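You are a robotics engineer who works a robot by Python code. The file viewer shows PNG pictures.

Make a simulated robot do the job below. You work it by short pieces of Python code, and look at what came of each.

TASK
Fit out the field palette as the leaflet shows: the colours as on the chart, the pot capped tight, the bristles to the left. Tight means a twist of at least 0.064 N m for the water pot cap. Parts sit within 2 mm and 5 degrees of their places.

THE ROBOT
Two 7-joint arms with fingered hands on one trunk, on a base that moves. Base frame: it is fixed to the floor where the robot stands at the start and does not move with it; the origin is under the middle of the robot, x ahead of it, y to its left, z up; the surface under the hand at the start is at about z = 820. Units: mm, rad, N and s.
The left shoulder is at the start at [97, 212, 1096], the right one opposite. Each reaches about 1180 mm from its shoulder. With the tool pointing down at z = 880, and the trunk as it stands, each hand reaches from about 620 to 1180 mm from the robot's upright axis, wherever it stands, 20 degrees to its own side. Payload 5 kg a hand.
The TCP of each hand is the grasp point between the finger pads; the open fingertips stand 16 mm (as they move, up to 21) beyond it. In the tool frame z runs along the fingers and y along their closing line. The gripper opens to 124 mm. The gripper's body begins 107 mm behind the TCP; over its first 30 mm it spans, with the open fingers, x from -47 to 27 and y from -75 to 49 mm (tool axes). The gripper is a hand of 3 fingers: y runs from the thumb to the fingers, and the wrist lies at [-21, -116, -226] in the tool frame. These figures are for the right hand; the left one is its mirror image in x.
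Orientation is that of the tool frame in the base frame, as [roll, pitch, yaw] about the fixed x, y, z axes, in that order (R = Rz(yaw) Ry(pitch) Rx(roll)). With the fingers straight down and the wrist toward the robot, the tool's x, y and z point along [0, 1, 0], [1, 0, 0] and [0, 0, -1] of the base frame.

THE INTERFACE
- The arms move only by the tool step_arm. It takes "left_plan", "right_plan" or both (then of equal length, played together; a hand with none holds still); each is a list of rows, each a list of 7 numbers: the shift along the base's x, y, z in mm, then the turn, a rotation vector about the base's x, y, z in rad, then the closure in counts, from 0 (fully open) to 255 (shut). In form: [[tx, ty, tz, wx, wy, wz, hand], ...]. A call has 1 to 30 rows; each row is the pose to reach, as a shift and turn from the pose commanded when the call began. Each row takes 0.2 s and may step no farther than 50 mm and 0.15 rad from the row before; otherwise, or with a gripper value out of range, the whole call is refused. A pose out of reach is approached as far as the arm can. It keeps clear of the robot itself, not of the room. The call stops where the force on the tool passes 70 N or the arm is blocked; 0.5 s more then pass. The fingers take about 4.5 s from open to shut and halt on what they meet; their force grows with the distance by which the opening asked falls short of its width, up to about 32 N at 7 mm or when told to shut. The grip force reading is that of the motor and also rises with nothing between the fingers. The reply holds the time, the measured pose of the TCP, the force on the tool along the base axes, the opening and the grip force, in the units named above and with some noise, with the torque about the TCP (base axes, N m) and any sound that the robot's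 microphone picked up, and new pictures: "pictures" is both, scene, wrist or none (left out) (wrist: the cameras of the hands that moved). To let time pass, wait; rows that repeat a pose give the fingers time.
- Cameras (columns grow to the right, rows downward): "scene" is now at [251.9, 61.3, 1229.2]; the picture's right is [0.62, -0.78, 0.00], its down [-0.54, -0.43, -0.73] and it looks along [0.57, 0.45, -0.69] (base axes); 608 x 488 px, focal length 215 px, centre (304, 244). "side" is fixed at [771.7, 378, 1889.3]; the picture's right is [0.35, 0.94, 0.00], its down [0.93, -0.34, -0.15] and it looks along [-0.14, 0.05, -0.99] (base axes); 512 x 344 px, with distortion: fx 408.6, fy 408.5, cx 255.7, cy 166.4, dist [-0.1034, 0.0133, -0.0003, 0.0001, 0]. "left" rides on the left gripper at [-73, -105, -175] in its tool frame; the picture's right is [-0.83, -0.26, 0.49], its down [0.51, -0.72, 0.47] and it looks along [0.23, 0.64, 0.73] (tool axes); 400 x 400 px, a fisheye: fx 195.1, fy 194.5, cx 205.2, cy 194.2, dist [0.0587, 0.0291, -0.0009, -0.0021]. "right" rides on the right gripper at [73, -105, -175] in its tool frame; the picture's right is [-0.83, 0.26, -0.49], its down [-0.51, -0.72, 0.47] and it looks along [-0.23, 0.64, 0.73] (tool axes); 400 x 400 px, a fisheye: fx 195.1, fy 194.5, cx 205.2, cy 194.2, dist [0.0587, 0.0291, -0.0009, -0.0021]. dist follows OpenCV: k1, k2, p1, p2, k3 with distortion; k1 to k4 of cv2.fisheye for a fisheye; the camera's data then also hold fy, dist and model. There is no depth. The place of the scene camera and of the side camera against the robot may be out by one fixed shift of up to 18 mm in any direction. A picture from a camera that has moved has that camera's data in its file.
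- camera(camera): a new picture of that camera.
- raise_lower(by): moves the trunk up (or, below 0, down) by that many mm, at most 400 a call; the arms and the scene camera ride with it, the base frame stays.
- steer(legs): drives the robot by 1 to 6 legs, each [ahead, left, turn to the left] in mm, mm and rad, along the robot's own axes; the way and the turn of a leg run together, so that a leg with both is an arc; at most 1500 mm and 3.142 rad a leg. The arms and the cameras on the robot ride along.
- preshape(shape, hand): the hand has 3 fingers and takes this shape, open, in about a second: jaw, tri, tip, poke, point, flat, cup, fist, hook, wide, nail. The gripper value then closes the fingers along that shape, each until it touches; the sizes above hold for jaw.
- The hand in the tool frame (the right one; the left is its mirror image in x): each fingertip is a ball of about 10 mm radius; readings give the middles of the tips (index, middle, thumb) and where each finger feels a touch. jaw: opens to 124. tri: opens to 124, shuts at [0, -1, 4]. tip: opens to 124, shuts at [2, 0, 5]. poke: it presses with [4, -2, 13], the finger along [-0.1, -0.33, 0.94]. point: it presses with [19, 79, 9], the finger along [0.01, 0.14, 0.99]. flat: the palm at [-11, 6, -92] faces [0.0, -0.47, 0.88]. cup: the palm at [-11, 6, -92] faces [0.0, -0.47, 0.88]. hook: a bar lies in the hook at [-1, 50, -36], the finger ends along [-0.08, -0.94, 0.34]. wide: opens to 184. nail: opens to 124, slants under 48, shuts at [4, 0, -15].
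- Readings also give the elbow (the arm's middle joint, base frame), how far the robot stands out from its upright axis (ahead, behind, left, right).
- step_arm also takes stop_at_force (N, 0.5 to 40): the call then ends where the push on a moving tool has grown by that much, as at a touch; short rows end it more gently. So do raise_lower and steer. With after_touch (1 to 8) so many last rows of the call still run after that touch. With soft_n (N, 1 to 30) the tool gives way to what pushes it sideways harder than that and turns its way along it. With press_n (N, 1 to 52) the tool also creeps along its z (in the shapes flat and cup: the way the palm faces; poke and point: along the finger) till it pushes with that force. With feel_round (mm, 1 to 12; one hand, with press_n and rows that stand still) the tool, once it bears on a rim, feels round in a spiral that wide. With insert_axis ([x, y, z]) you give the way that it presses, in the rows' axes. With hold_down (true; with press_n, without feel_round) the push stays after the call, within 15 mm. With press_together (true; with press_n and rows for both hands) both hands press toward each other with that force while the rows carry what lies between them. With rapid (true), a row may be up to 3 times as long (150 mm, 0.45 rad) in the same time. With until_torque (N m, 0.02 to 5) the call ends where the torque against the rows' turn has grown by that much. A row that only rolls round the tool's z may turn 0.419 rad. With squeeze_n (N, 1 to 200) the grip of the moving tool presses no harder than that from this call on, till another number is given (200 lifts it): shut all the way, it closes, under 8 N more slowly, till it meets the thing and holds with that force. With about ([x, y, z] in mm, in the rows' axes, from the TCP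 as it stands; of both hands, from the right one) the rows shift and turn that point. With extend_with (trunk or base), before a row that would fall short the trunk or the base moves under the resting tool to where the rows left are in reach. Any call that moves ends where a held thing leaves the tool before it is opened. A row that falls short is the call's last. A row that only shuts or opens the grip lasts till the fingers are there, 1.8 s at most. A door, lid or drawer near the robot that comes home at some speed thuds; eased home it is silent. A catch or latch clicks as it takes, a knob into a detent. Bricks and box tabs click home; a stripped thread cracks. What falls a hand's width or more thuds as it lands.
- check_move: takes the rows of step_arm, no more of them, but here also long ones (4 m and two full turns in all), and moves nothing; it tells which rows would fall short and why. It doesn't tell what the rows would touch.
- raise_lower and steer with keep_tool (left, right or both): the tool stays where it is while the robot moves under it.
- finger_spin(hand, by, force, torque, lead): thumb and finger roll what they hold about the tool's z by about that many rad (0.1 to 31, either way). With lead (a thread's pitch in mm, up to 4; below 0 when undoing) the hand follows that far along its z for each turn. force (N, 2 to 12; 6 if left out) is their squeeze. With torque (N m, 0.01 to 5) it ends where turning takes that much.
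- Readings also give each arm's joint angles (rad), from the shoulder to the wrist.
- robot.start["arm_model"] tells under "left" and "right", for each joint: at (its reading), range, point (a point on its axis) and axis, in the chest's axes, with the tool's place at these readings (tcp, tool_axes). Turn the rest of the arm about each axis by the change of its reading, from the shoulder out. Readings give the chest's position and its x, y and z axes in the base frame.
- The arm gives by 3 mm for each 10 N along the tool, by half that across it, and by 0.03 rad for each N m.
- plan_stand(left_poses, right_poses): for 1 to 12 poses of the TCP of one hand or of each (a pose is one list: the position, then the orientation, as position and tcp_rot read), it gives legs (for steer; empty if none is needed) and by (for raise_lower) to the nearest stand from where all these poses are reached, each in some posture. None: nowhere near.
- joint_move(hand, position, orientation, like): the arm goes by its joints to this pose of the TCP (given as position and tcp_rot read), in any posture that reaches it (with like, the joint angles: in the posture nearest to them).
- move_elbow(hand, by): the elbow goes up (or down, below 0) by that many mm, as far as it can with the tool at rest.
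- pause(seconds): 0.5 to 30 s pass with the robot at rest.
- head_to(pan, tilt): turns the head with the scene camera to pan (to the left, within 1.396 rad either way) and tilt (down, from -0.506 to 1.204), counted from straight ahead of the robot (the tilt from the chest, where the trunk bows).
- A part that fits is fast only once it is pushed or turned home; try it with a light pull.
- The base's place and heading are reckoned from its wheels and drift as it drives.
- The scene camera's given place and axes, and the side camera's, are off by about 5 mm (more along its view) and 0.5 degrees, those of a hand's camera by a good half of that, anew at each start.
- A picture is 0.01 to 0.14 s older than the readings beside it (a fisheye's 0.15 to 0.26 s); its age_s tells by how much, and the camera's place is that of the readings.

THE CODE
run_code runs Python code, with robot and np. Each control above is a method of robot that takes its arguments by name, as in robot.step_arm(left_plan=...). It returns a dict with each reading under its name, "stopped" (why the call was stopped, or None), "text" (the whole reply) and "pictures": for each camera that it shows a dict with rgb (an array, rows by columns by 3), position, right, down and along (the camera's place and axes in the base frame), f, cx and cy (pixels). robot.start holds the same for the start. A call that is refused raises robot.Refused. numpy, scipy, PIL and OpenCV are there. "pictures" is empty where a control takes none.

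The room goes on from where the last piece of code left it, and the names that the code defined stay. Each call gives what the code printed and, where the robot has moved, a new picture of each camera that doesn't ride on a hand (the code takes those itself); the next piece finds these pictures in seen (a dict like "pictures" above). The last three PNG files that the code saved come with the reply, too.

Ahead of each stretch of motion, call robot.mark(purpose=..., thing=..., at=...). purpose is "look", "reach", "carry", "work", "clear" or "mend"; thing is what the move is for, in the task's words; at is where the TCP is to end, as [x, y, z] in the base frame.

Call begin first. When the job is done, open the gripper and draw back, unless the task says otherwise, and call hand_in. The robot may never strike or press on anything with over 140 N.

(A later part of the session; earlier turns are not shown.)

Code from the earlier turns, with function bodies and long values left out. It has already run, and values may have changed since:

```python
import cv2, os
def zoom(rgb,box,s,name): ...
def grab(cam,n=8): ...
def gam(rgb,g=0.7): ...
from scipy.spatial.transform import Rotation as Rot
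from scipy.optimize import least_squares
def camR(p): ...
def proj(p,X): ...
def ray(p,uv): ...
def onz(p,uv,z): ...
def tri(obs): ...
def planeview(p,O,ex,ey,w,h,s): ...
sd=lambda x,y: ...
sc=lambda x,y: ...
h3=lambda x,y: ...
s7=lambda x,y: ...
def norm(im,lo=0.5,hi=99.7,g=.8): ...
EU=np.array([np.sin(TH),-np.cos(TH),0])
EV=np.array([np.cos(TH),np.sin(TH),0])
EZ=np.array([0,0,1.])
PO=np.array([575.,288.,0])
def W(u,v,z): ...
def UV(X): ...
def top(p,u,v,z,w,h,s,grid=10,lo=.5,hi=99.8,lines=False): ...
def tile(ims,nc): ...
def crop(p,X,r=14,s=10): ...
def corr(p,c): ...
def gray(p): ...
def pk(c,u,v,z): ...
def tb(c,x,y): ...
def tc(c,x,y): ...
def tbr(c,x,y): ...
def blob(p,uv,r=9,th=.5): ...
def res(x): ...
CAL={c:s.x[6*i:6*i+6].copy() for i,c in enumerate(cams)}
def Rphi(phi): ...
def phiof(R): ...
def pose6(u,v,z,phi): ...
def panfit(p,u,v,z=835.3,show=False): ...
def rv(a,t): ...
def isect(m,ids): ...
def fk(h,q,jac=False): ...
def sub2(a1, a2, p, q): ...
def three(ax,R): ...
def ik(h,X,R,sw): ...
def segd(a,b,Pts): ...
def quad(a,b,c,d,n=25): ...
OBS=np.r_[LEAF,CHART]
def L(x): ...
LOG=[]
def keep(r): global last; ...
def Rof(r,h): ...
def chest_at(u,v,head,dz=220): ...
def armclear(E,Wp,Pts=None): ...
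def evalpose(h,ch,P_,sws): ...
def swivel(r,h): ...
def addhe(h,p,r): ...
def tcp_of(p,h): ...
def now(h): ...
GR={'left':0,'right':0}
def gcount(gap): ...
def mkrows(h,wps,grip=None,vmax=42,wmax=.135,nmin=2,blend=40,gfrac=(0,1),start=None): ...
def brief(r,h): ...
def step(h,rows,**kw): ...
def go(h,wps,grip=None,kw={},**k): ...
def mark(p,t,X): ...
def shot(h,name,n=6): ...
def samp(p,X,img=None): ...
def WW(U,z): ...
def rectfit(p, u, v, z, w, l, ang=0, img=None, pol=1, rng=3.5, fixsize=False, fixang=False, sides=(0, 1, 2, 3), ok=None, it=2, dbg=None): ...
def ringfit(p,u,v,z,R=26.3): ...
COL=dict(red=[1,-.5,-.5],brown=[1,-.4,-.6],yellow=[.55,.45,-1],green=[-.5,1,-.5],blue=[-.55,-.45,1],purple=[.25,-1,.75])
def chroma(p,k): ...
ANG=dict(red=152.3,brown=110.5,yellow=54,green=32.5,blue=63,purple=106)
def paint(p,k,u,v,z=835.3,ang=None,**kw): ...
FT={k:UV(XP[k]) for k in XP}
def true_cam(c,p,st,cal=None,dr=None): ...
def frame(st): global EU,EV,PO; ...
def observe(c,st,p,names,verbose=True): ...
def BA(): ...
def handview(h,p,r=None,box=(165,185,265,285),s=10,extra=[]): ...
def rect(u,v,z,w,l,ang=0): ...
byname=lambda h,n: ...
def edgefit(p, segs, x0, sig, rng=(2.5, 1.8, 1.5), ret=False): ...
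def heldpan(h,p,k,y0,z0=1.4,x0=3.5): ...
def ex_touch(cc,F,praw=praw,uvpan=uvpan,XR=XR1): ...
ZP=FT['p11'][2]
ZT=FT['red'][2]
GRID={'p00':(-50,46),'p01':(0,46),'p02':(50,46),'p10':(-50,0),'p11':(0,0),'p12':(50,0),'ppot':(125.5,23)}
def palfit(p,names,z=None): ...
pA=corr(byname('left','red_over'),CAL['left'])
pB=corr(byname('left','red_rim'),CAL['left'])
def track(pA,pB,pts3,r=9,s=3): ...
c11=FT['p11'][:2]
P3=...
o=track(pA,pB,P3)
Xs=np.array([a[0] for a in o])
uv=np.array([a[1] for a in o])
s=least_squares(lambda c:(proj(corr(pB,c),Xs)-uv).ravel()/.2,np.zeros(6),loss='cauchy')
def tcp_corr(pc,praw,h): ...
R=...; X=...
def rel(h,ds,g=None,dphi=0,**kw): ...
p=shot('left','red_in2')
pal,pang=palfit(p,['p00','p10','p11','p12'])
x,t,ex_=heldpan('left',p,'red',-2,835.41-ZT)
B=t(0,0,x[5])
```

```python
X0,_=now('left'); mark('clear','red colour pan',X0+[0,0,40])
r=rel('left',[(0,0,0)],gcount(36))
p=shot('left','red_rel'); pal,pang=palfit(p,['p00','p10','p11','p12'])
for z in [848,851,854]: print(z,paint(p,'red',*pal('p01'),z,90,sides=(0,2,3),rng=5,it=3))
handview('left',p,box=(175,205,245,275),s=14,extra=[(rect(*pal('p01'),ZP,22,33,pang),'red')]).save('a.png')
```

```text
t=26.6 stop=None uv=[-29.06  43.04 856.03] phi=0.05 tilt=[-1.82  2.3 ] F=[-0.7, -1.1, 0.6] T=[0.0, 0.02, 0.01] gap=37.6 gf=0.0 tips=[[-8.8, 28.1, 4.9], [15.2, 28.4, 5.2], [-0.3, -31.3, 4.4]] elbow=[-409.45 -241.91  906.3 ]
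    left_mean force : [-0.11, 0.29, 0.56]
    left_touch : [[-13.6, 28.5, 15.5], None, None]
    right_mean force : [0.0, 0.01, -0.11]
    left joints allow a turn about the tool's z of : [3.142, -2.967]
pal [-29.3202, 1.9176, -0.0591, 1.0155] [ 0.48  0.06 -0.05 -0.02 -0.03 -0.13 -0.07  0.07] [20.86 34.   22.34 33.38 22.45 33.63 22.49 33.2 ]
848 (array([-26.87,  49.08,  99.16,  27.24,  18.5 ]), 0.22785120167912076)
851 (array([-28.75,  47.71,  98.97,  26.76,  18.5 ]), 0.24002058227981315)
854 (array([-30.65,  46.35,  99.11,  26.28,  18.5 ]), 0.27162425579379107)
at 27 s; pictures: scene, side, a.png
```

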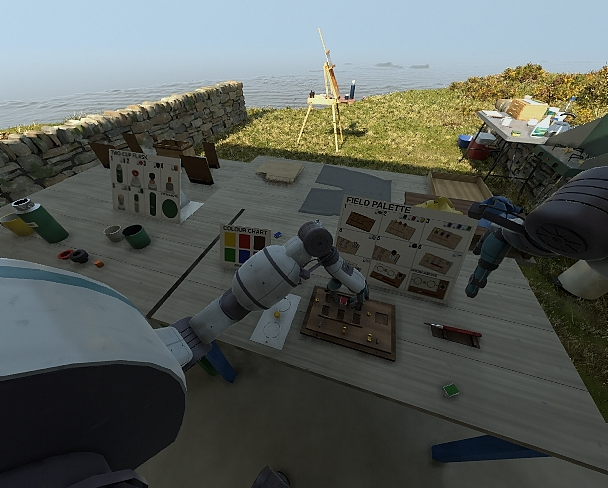

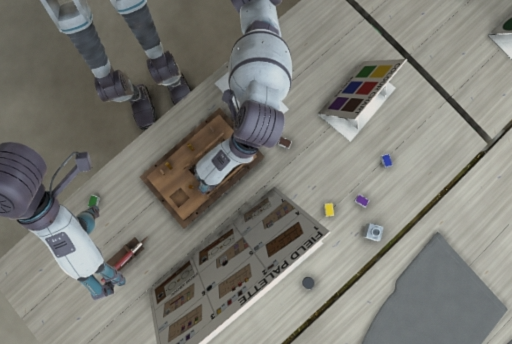

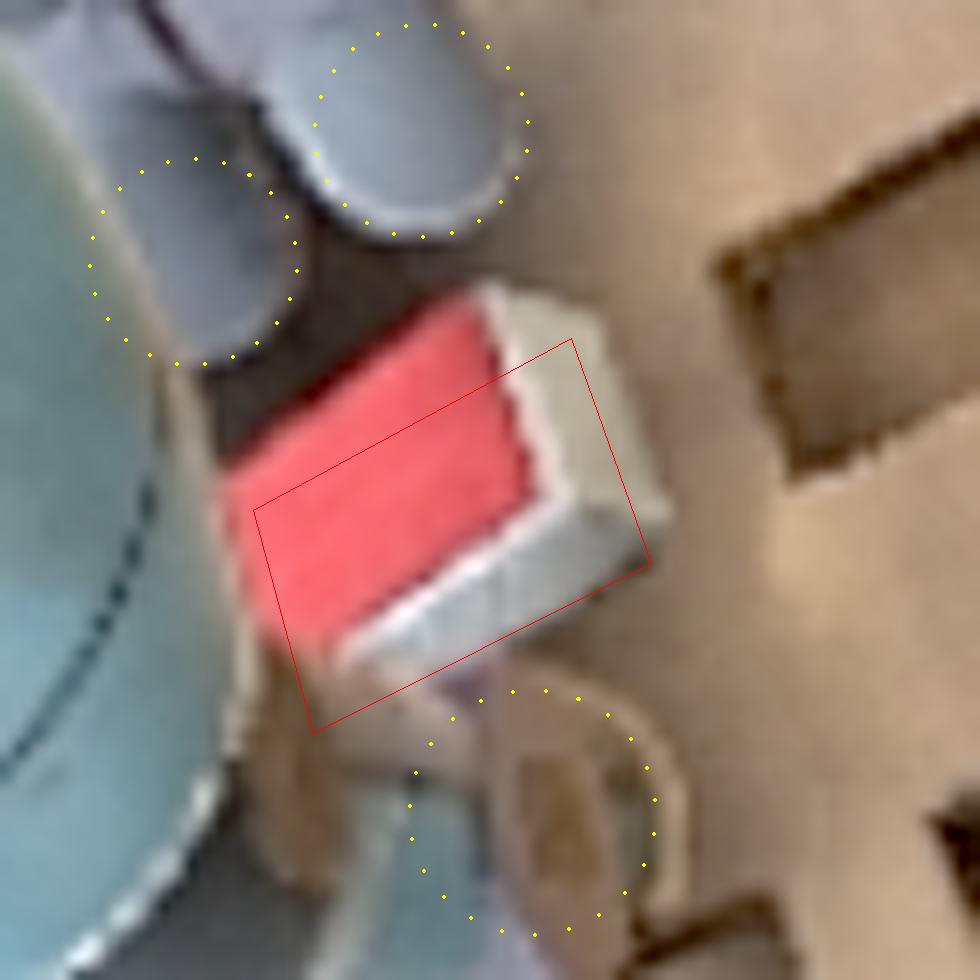

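```python
PC=np.array([-30.85,2.1]); ZP=838.5
PALP={k:PC+np.array(v) for k,v in GRID.items()}
def localize(h,praw,names,board=True,verbose=True,mask=None):
    p=corr(praw,CAL[h]); c=np.zeros(6); X,R=tcp_of(praw,h)
    def cam(c):
        q=dict(p); M=Rot.from_rotvec(c[3:]/1000).as_matrix(); q['position']=X+M@(p['position']-X)+c[:3]
        for a in ['right','down','along']: q[a]=M@p[a]
        return q
    gray(p)
    for it in range(2):
        q=cam(c); Xs=[];uv=[]
        for k in names:
            x,e=rectfit(q,*PALP[k],ZP,*((38.2,38.2) if k=='ppot' else (22.1,33.1)),fixang=True,fixsize=True,rng=3.5 if it==0 else 2.2)
            Xs.append(W(*PALP[k],ZP)); uv.append(proj(q,W(x[0],x[1],ZP)))
        Xs=np.array(Xs);uv=np.array(uv)
        s=least_squares(lambda c:np.r_[(proj(cam(c),Xs)-uv).ravel()/.1,c[:3]/1.2,c[3:]/1.5],c,loss='soft_l1'); c=s.x
    M=Rot.from_rotvec(c[3:]/1000).as_matrix(); q=cam(c); q['X']=X+c[:3]; q['R']=M@R
    if verbose: print('loc shift',UV(PO+c[:3]),c[3:],'res',np.abs(s.fun[:-6]).max().round(1),'TCP',UV(q['X']),round(phiof(q['R']),2))
    return q
for n in ['red_over','red_rim','red_in','red_in2','red_rel']: q=localize('left',byname('left',n),['p00','p10','p11','p12'])
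ch=chroma(q,'red'); wh=q['rgbf'].min(2)
def T6(x):
    Rm=Rot.from_euler('xyz',x[3:6],degrees=True).as_matrix(); return lambda a,b,c: W(*(x[:3]+Rm@[a,b,c]))
def segs(x):
    t=T6(x); H=15
    return [(t(-7,-14.8,H),t(7,-14.8,H),t(0,0,H),ch,-1),(t(9.4,-13,H),t(9.4,9,H),t(0,0,H),ch,-1),(t(-9.4,-13,H),t(-9.4,5,H),t(0,0,H),ch,-1),
    (t(-8,-16,0),t(8,-16,0),t(0,-16,7),wh,-1),(t(10.5,-16,2),t(10.5,-16,13),t(0,-16,7),wh,-1),(t(-10.5,-14,0),t(-10.5,-6,0),t(-10.5,0,7),wh,-1)]
x,sd_,rs=edgefit(q,segs,[-30.8,46,836.3,-11,0,0],np.array([.7,3,1,8,3,3])); print(x,sd_,rs); t=T6(x)
cs=[(10.5,16),(-10.5,16),(-10.5,-16),(10.5,-16)]
for a,b in cs: print(UV(t(a,b,0)),UV(t(a,b,15)))
handview('left',q,box=(175,205,245,275),s=14,extra=[(rect(*PALP['p01'],ZP,22,33),'red'),([t(a,b,15) for a,b in cs],'cyan'),([t(a,b,0) for a,b in cs],'lime')]).save('a.png')
S4={c:grab(c,6) for c in ['side','scene','right']}
frame(None); tile([crop(true_cam(c,S4[c],1),W(-31,48,845),18,15) for c in S4],3).save('b.png'); frame(1)
```

```text
loc shift [ 0.09 -0.03  0.09] [ 0.31  0.11 -0.53] res 0.5 TCP [-29.97  42.54 872.05] -0.03
loc shift [ 1.17  1.31 -2.33] [ 0.43  0.14 -0.  ] res 0.7 TCP [-28.97  43.84 855.42] 0.14
loc shift [-0.78  0.74 -1.16] [ 0.41 -0.02  0.75] res 1.2 TCP [-29.34  44.72 854.02] 0.05
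loc shift [-0.54  0.55 -2.34] [0.21 0.11 0.91] res 1.1 TCP [-29.64  43.58 853.72] 0.1
loc shift [-0.25  0.6  -2.45] [0.13 0.17 0.84] res 0.7 TCP [-29.3   43.63 853.59] 0.1
[-30.41  44.77 836.4  -11.17  -1.71   2.09] [0.48 0.29 0.71 0.68 0.69 0.73] [-0.05, -0.04, -0.03, -0.02, 0.2, 0.16]
[-20.4   60.85 833.62] [-20.95  63.73 848.33]
[-41.38  60.08 832.99] [-41.93  62.97 847.7 ]
[-40.42  28.7  839.19] [-40.96  31.59 853.9 ]
[-19.44  29.47 839.81] [-19.99  32.35 854.52]
at 27 s; pictures: a.png, b.png
```

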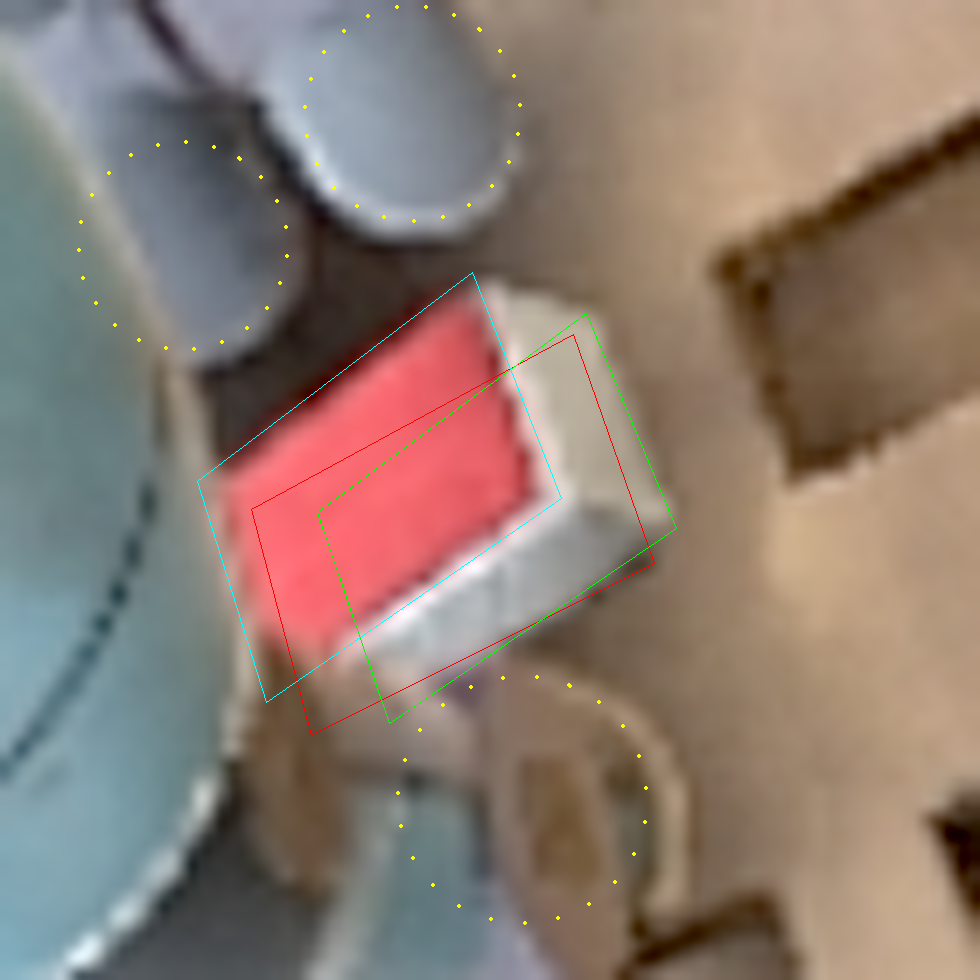

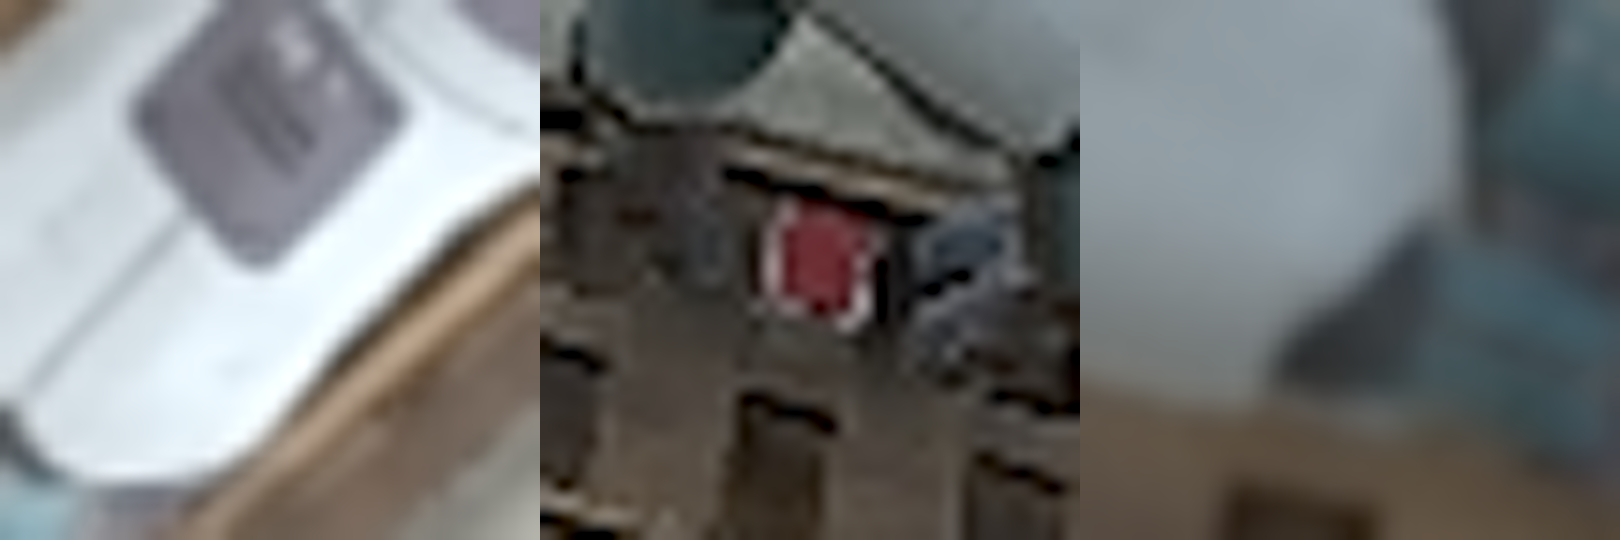

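```python
X0,_=now('left'); mark('mend','red colour pan',X0+3*EV)
r=rel('left',[(0,0,0),(0,1.1,0.2),(0,2.2,0),(0,3.2,-.3)],255)
p=shot('left','red_re'); q=localize('left',byname('left','red_re'),['p00','p10','p11','p12'])
ch=chroma(q,'red'); wh=q['rgbf'].min(2)
sg=lambda x:[s for i,s in enumerate(segs(x)) if i in (0,1,3,4)]
x,sd_,rs=edgefit(q,sg,[-30.8,47.8,836.3,-11,0,0],np.array([.7,3,1,8,3,3])); print(x,sd_,rs); t=T6(x)
for a,b in cs: print(UV(t(a,b,0)),UV(t(a,b,15)))
handview('left',q,box=(175,205,245,275),s=14,extra=[(rect(*PALP['p01'],ZP,22,33),'red'),([t(a,b,15) for a,b in cs],'cyan'),([t(a,b,0) for a,b in cs],'lime')]).save('a.png')
```

```text
t=28.9 stop=None uv=[-28.23  45.2  857.43] phi=-0.12 tilt=[-1.79  3.09] F=[-2.7, 0.5, 3.0] T=[0.0, -0.02, -0.04] gap=14.9 gf=7.9 tips=[[-8.8, 16.9, 4.7], [16.3, 15.5, 4.5], [-1.6, -19.9, 3.4]] elbow=[-408.36 -243.51  907.9 ]
    left_touch : [[-8.9, 9.3, 4.3], [16.3, 10.8, 7.8], [0.3, -12.0, 3.4]]
    left joints allow a turn about the tool's z of : [3.142, -2.967]
loc shift [-1.06  0.08 -2.9 ] [0.7  0.04 0.89] res 2.1 TCP [-29.29  45.28 854.53] -0.07
[-30.39  46.11 836.7  -12.24   2.86   3.29] [0.6  0.33 0.87 0.75 2.62 0.96] [-0.07, -0.06, -0.0, 0.23]
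[-20.99  62.31 832.79] [-20.44  65.53 847.43]
[-41.93  61.1  833.84] [-41.38  64.32 848.48]
[-39.79  29.9  840.62] [-39.24  33.12 855.26]
[-18.85  31.11 839.57] [-18.3   34.33 854.21]
at 29 s; pictures: scene, side, a.png
```

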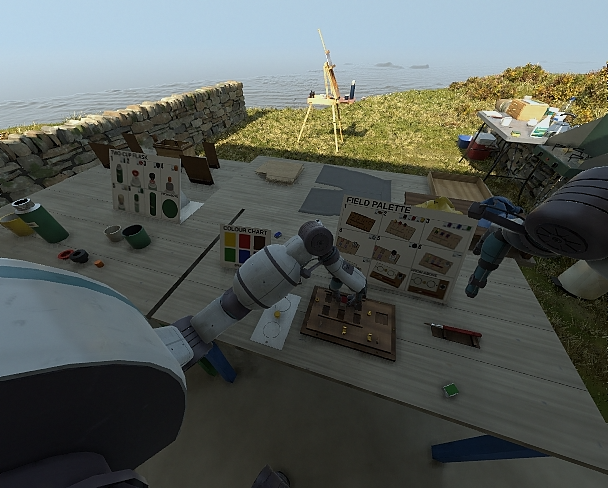

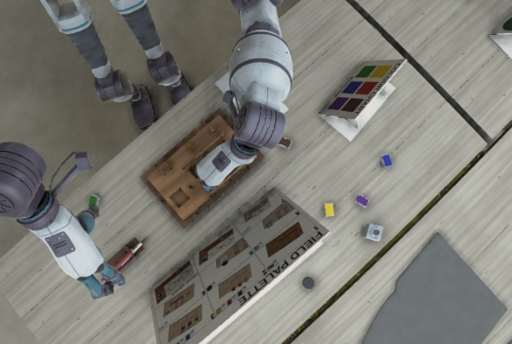

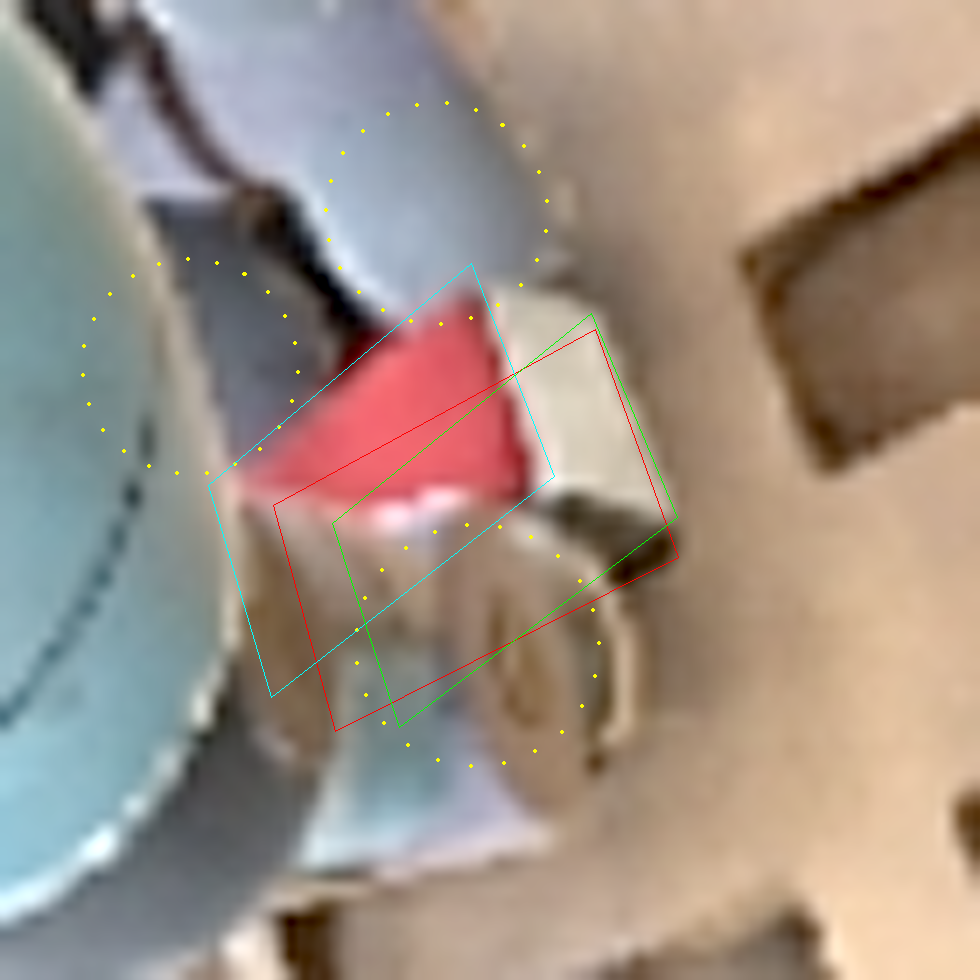

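```python
r=rel('left',[(-.3,.9,0.4),(-.6,1.8,.5)],255)
def fit6(name,x0,ids):
    global q,ch,wh,x,t
    shot('left',name); q=localize('left',byname('left',name),['p00','p10','p11','p12'])
    ch=chroma(q,'red'); wh=q['rgbf'].min(2)
    x,sd_,rs=edgefit(q,lambda x:[s for i,s in enumerate(segs(x)) if i in ids],x0,np.array([.7,3,1,8,3,3])); print(x,sd_,rs); t=T6(x)
    for a,b in cs: print(UV(t(a,b,0)),UV(t(a,b,15)))
    return handview('left',q,box=(175,205,245,275),s=12,extra=[(rect(*PALP['p01'],ZP,22,33),'red'),([t(a,b,15) for a,b in cs],'cyan'),([t(a,b,0) for a,b in cs],'lime')])
A=fit6('red_re2',[-30.8,47.8,836.3,-11,0,0],(0,1,3,4))
if x[1]>47.2:
    r=rel('left',[(0,0,0)],gcount(36))
    B=fit6('red_rel2',[-30.8,48,832.5,0,0,0],(0,1,2))
    tile([A,B],2).save('a.png')
else: A.save('a.png')
```

```text
t=29.5 stop=None uv=[-29.02  46.96 856.82] phi=-0.02 tilt=[-0.63  1.19] F=[-2.7, -0.7, 1.5] T=[-0.02, -0.01, -0.06] gap=14.8 gf=7.8 tips=[[-8.8, 16.9, 4.7], [16.3, 15.5, 4.5], [-1.6, -19.9, 3.4]] elbow=[-408.36 -243.51  907.9 ]
    left_touch : [[-9.1, 9.5, 4.3], [17.9, 10.4, 8.3], [0.0, -12.1, 4.1]]
    left joints allow a turn about the tool's z of : [3.142, -2.967]
loc shift [-0.67 -1.   -2.13] [0.78 0.06 0.41] res 0.9 TCP [-29.69  45.96 854.69] 0.01
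[-30.42  46.79 836.69 -12.32   2.27   3.37] [0.59 0.33 0.85 0.72 2.45 0.93] [-0.07, -0.04, 0.0, 0.19]
[-21.01  63.   832.86] [-20.62  66.23 847.5 ]
[-41.95  61.77 833.69] [-41.56  65.   848.33]
[-39.84  30.57 840.52] [-39.45  33.8  855.16]
[-18.9   31.81 839.68] [-18.51  35.04 854.33]
at 30 s; pictures: scene, side, a.png
```

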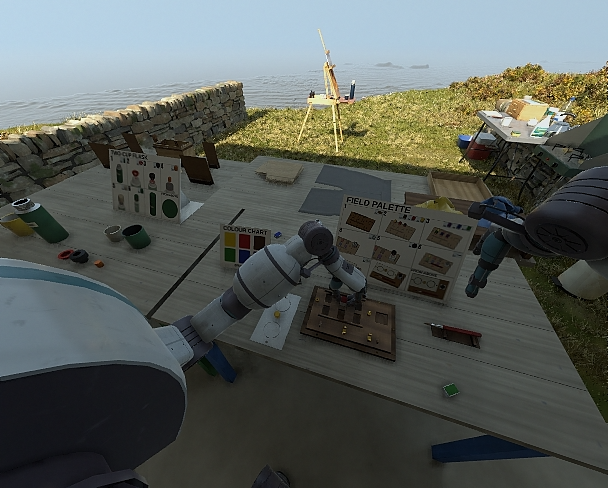

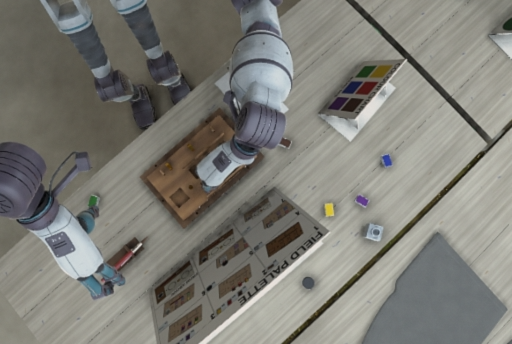

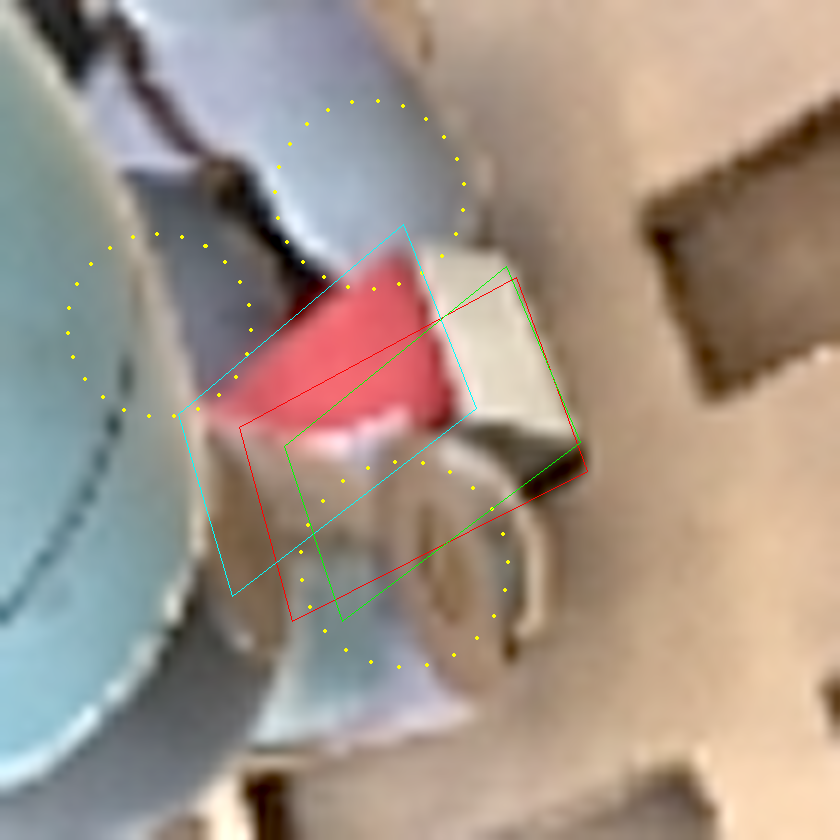

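```python
rows=[L(np.r_[f*(0.5*EV-.4*EU+.3*EZ),f*(np.radians(-3.5)*EZ+np.radians(3)*EU),255]) for f in (.5,1)]
r=step('left',rows)
A=fit6('red_re3',[-30.8,47.8,836.3,-10,0,0],(0,1,3,4)); A.save('a.png')
```

```text
t=30.4 stop=None uv=[-29.08  47.16 856.55] phi=-3.59 tilt=[ 1.46 54.21] F=[-5.1, -1.2, 2.9] T=[0.02, 0.08, -0.02] gap=13.1 gf=7.8 tips=[[-9.3, 18.4, 4.1], [15.9, 15.1, 5.0], [-1.6, -19.9, 3.4]] elbow=[-413.04 -240.93  910.1 ]
    left_touch : [[-9.2, 10.4, 3.6], [18.3, 10.7, 9.5], [-2.2, -14.2, 7.2]]
    left joints allow a turn about the tool's z of : [3.142, -3.142]
loc shift [-0.95  0.06 -2.25] [ 0.26  0.16 -0.77] res 1.1 TCP [-30.04  47.22 854.3 ] -3.64
[-30.71  48.19 836.31 -10.79   2.92   1.27] [0.52 0.31 0.74 0.73 2.5  0.97] [-0.06, -0.01, 0.04, 0.14]
[-20.72  64.13 832.78] [-20.03  66.95 847.5 ]
[-41.69  63.66 833.85] [-41.    66.49 848.57]
[-40.69  32.24 839.84] [-40.    35.07 854.55]
[-19.72  32.71 838.77] [-19.03  35.53 853.48]
at 30 s; pictures: scene, side, a.png
```

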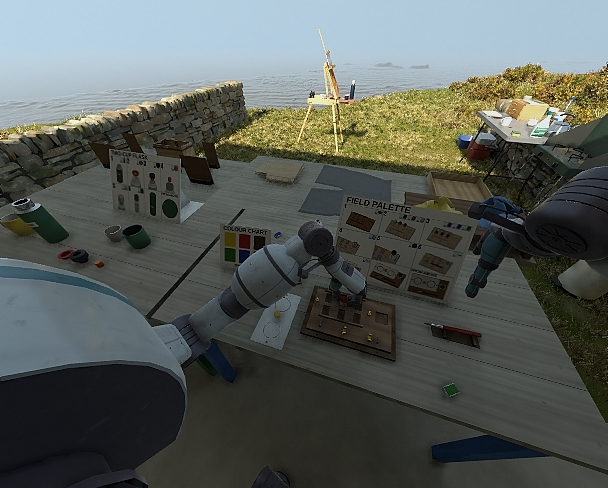

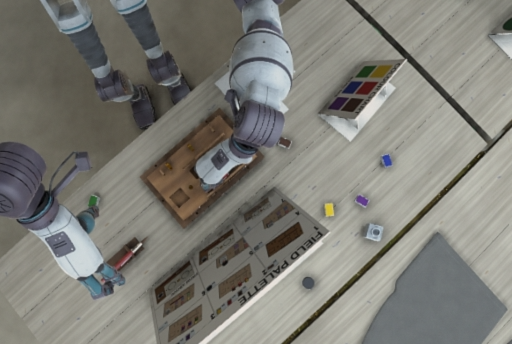

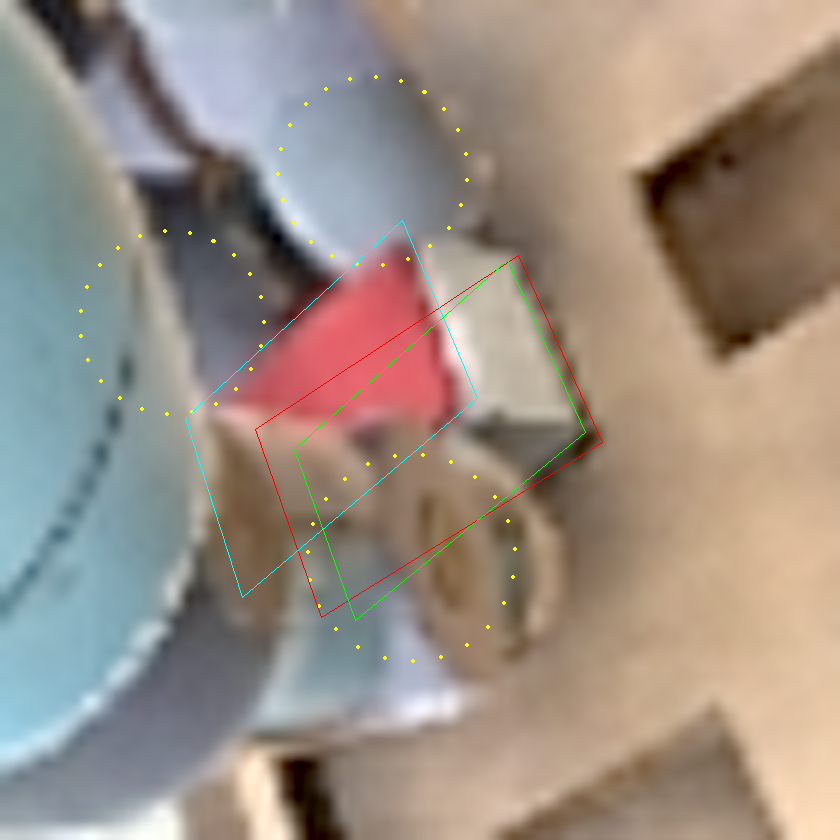

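```python
X0,_=now('left'); mark('clear','red colour pan',X0+[0,0,40])
r=rel('left',[(0,0,0)],gcount(36))
B=fit6('red_rel2',[-30.8,48,832.5,0,0,0],(0,1,2)); B.save('a.png')
```

```text
t=32.9 stop=None uv=[-29.14  46.99 856.67] phi=-3.56 tilt=[ 2.36 55.71] F=[-0.3, -0.1, 0.0] T=[-0.03, -0.01, 0.02] gap=35.3 gf=0.0 tips=[[-9.4, 27.5, 4.4], [15.6, 28.1, 4.5], [-0.3, -29.4, 3.3]] elbow=[-412.77 -238.88  909.  ]
    left_mean force : [0.0, -0.14, 0.18]
    right_mean force : [0.25, 0.25, 0.07]
    left joints allow a turn about the tool's z of : [3.142, -3.142]
loc shift [-1.08  0.06 -2.13] [ 0.67  0.2  -0.54] res 0.9 TCP [-30.22  47.05 854.54] -3.59
[-30.93  47.53 832.43  -1.23  -1.62  -1.73] [0.52 1.02 0.71 2.74 0.84 1.46] [-0.0, -0.01, -0.01]
[-19.95  63.2  832.39] [-20.36  63.54 847.38]
[-40.93  63.84 831.79] [-41.35  64.17 846.78]
[-41.91  31.86 832.48] [-42.33  32.19 847.47]
[-20.93  31.23 833.07] [-21.35  31.56 848.06]
at 33 s; pictures: scene, side, a.png
```

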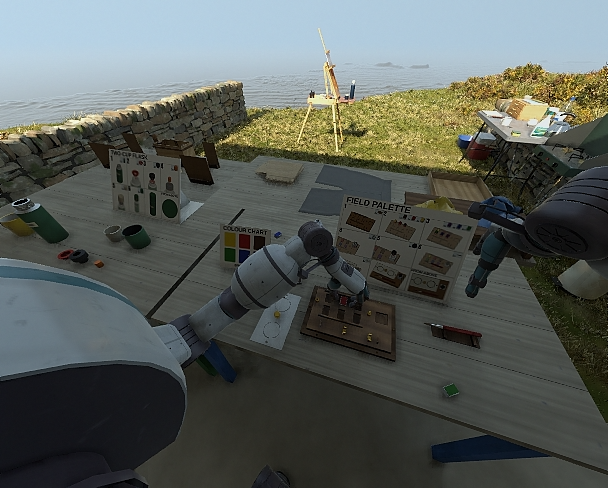

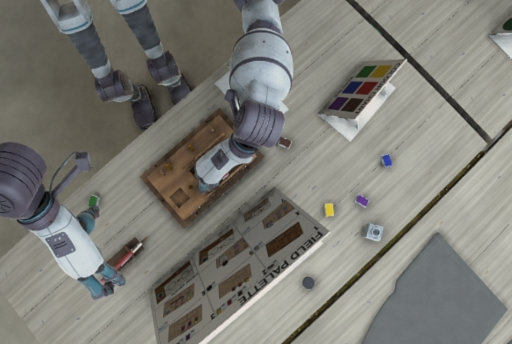

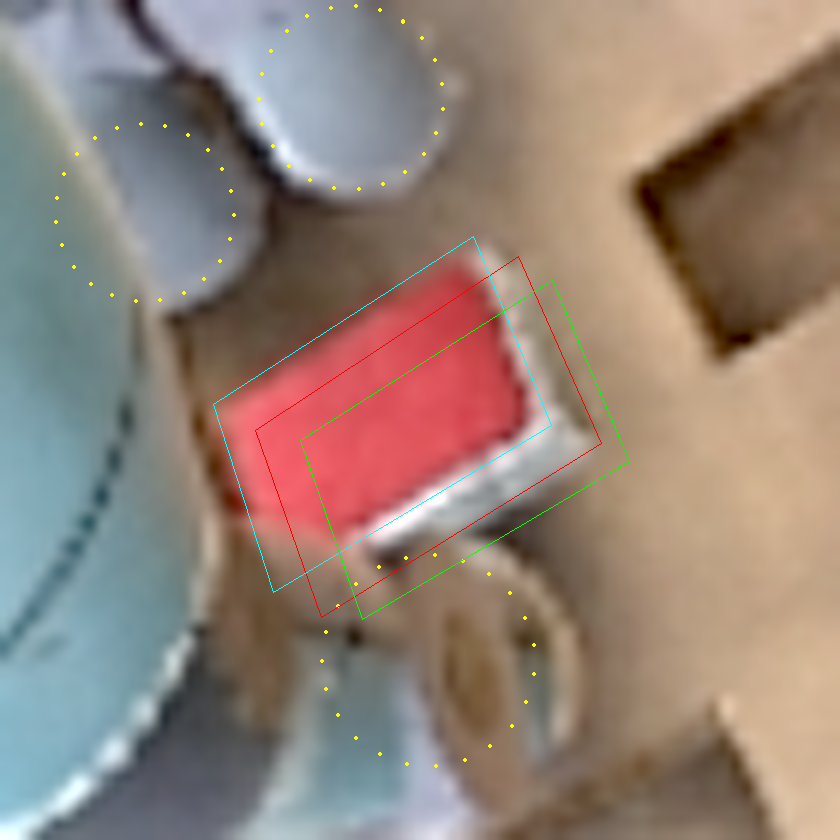

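```python
TILT={'left':-3.,'right':-3.}
def Rt(h,phi,tilt=None): return Rphi(phi)@rv([1,0,0],np.radians(TILT[h] if tilt is None else tilt))
def mkrows(h,wps,grip=None,vmax=42,wmax=.135,nmin=2,blend=40,gfrac=(0,1),start=None):
    X0,R0=start or now(h); Xs=[X0]+[np.asarray(w[0],float) for w in wps]
    ph=[phiof(R0)]
    if ph[0]<-120: ph[0]+=360
    ph+= [w[1] for w in wps]
    Q=np.c_[np.array(Xs),np.radians(ph)*vmax/wmax]
    seg=np.maximum(np.linalg.norm(np.diff(Q[:,:3],axis=0),axis=1),np.abs(np.diff(Q[:,3])))+1e-6; s=np.r_[0,np.cumsum(seg)]
    ss=np.linspace(0,s[-1],600); D=np.stack([np.interp(ss,s,Q[:,i]) for i in range(4)],1)
    k=int(min(blend/2/s[-1]*600,290))
    if k>0 and len(wps)>1:
        E=np.r_[2*D[0]-D[k:0:-1],D,2*D[-1]-D[-2:-k-2:-1]]; D=np.stack([np.convolve(E[:,i],np.ones(2*k+1)/(2*k+1),'valid') for i in range(4)],1)
    ss=np.r_[0,np.cumsum(np.maximum(np.linalg.norm(np.diff(D[:,:3],axis=0),axis=1),np.abs(np.diff(D[:,3])))+1e-9)]
    n=nmin
    while True:
        i=np.arange(n); v=np.minimum(1,np.minimum(i+.7,n-i-.4)/2.6)
        if v.sum()*vmax>=ss[-1]: break
        n+=1
    f=np.cumsum(v)/v.sum(); tilt=Rot.from_matrix(Rt(h,ph[0]).T@R0).as_rotvec(); rows=[]; path=[]
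    g0=GR[h]; g1=g0 if grip is None else grip
    for j,a in enumerate(f):
        q=np.array([np.interp(a*ss[-1],ss,D[:,i]) for i in range(4)]); R=Rt(h,np.degrees(q[3]*wmax/vmax))@Rot.from_rotvec(tilt*(1-a)).as_matrix()
        g=g0+(g1-g0)*np.clip(((j+1)/n-gfrac[0])/(gfrac[1]-gfrac[0]),0,1)
        rows.append(L(np.r_[q[:3]-X0,Rot.from_matrix(R@R0.T).as_rotvec(),g])); path.append((q[:3],R))
    return rows,path
def localize(h,praw,names,verbose=True):
    gray(praw); p=corr(praw,CAL[h]); c=np.zeros(6); X,R=tcp_of(praw,h)
    def cam(c):
        q=dict(p); M=Rot.from_rotvec(c[3:]/1000).as_matrix(); q['position']=X+M@(p['position']-X)+c[:3]
        for a in ['right','down','along']: q[a]=M@p[a]
        return q
    for it in range(2):
        q=cam(c); Xs=[];uv=[];sg=[]
        for k in names:
            if k in PALP:
                F=np.r_[PALP[k],ZP]; x,e=rectfit(q,*F,*((38.2,38.2) if k=='ppot' else (22.1,33.1)),fixang=True,fixsize=True,rng=4 if it==0 else 2.2); s_=.1
            elif k in COL: F=FT[k]; x,e=paint(q,k,*F,rng=5,it=3); s_=.3
            else: F=FT[k]; x,e=ringfit(q,*F); s_=.25
            Xs.append(W(*F)); uv.append(proj(q,W(x[0],x[1],F[2]))); sg.append(s_)
        Xs=np.array(Xs);uv=np.array(uv);sg=np.array(sg)[:,None]
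        s=least_squares(lambda c:np.r_[((proj(cam(c),Xs)-uv)/sg).ravel(),c[:3]/1.3,c[3:]/1.7],c,loss='soft_l1'); c=s.x
    M=Rot.from_rotvec(c[3:]/1000).as_matrix(); q=cam(c); q['X']=X+c[:3]; q['R']=M@R; q['st']=(q['X'],q['R'])
    if verbose: print('loc shift',UV(PO+c[:3]),c[3:],'res',s.fun[:-6].round(1),'sd',np.sqrt(np.diag(np.linalg.inv(s.jac.T@s.jac)))[:3],'TCP',UV(q['X']),round(phiof(q['R']),2))
    return q
HS=np.array([[0,-30,3,12],[0,-50,-15,14],[0,-55,-50,18],[0,-45,-85,22],[-9,30,4,11],[15,30,4,11],[-12,42,-25,13],[20,42,-25,13],[-14,45,-60,14],[22,45,-60,14],[-12,35,-100,20],[25,35,-100,20],[10,-10,-125,38],[15,-55,-150,38],[21,-85,-185,42],[-73,-105,-175,24],[-35,-95,-175,16]],float)
def clearpath(h,path,sw,Pts=None,r=None):
    Pts=OBS if Pts is None else Pts; r=r or last
    c=np.array(r['chest position']); Rc=np.array(r['chest axes']).T; o=[]
    for X,R in path:
        Hc=X+(HS[:,:3]*[1 if h=='left' else -1,1,1])@R.T; dh=(np.linalg.norm(Hc[:,None]-Pts[None],axis=2).min(1)-HS[:,3]).min()
        s=ik(h,Rc.T@(X-c),Rc.T@R,np.radians(sw))
        o.append((dh,armclear(c+Rc@s[1],c+Rc@s[2],Pts),s[3]*100,(c+Rc@s[1])[2]) if s else (dh,-1,-1,-1))
    o=np.array(o); print(len(path),'rows; min hand clr, arm clr, joint margin, elbow z:',o.min(0).round(),o.argmin(0)); return o
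ZG=838.0; PANOFF=np.array([3.5,-1.6,0])
ANG.update(brown=114,yellow=54.5,blue=63.5,purple=106.5,green=32)
def grasp_pose(h,u,v,phi): return W(u,v,ZG)-Rphi(phi)@(PANOFF*[1 if h=='left' else -1,1,1])
X0,_=now('left'); phi=24; Xg=grasp_pose('left',*FT['brown'][:2],phi)
rows,path=mkrows('left',[(X0+[0,0,45],-3),(Xg+[0,0,62],phi),(Xg+[0,0,32],phi)],gcount(39),vmax=32,blend=40,gfrac=(.2,.6))
clearpath('left',path,54)
mark('reach','brown colour pan',Xg); r=step('left',rows)
p=shot('left','brown_pre'); zoom(gam(p['rgb']),(0,0,400,400),3,'a.png'); print(swivel(r,'left'))
```

```text
10 rows; min hand clr, arm clr, joint margin, elbow z: [ 78. 112.  43. 962.] [9 9 4 9]
t=35.2 stop=None uv=[-204.07   97.69  867.72] phi=23.72 tilt=[42.97 15.97] F=[-0.9, -0.7, 0.0] T=[-0.04, 0.0, -0.01] gap=37.5 gf=0.1 tips=[[-9.0, 29.0, 4.7], [14.5, 29.2, 5.6], [-0.1, -30.0, 3.9]] elbow=[-485.63 -307.41  923.1 ]
    left joints allow a turn about the tool's z of : [3.142, -3.142]
(np.float64(6.130313237943745), 44)
at 35 s; pictures: scene, side, a.png
```

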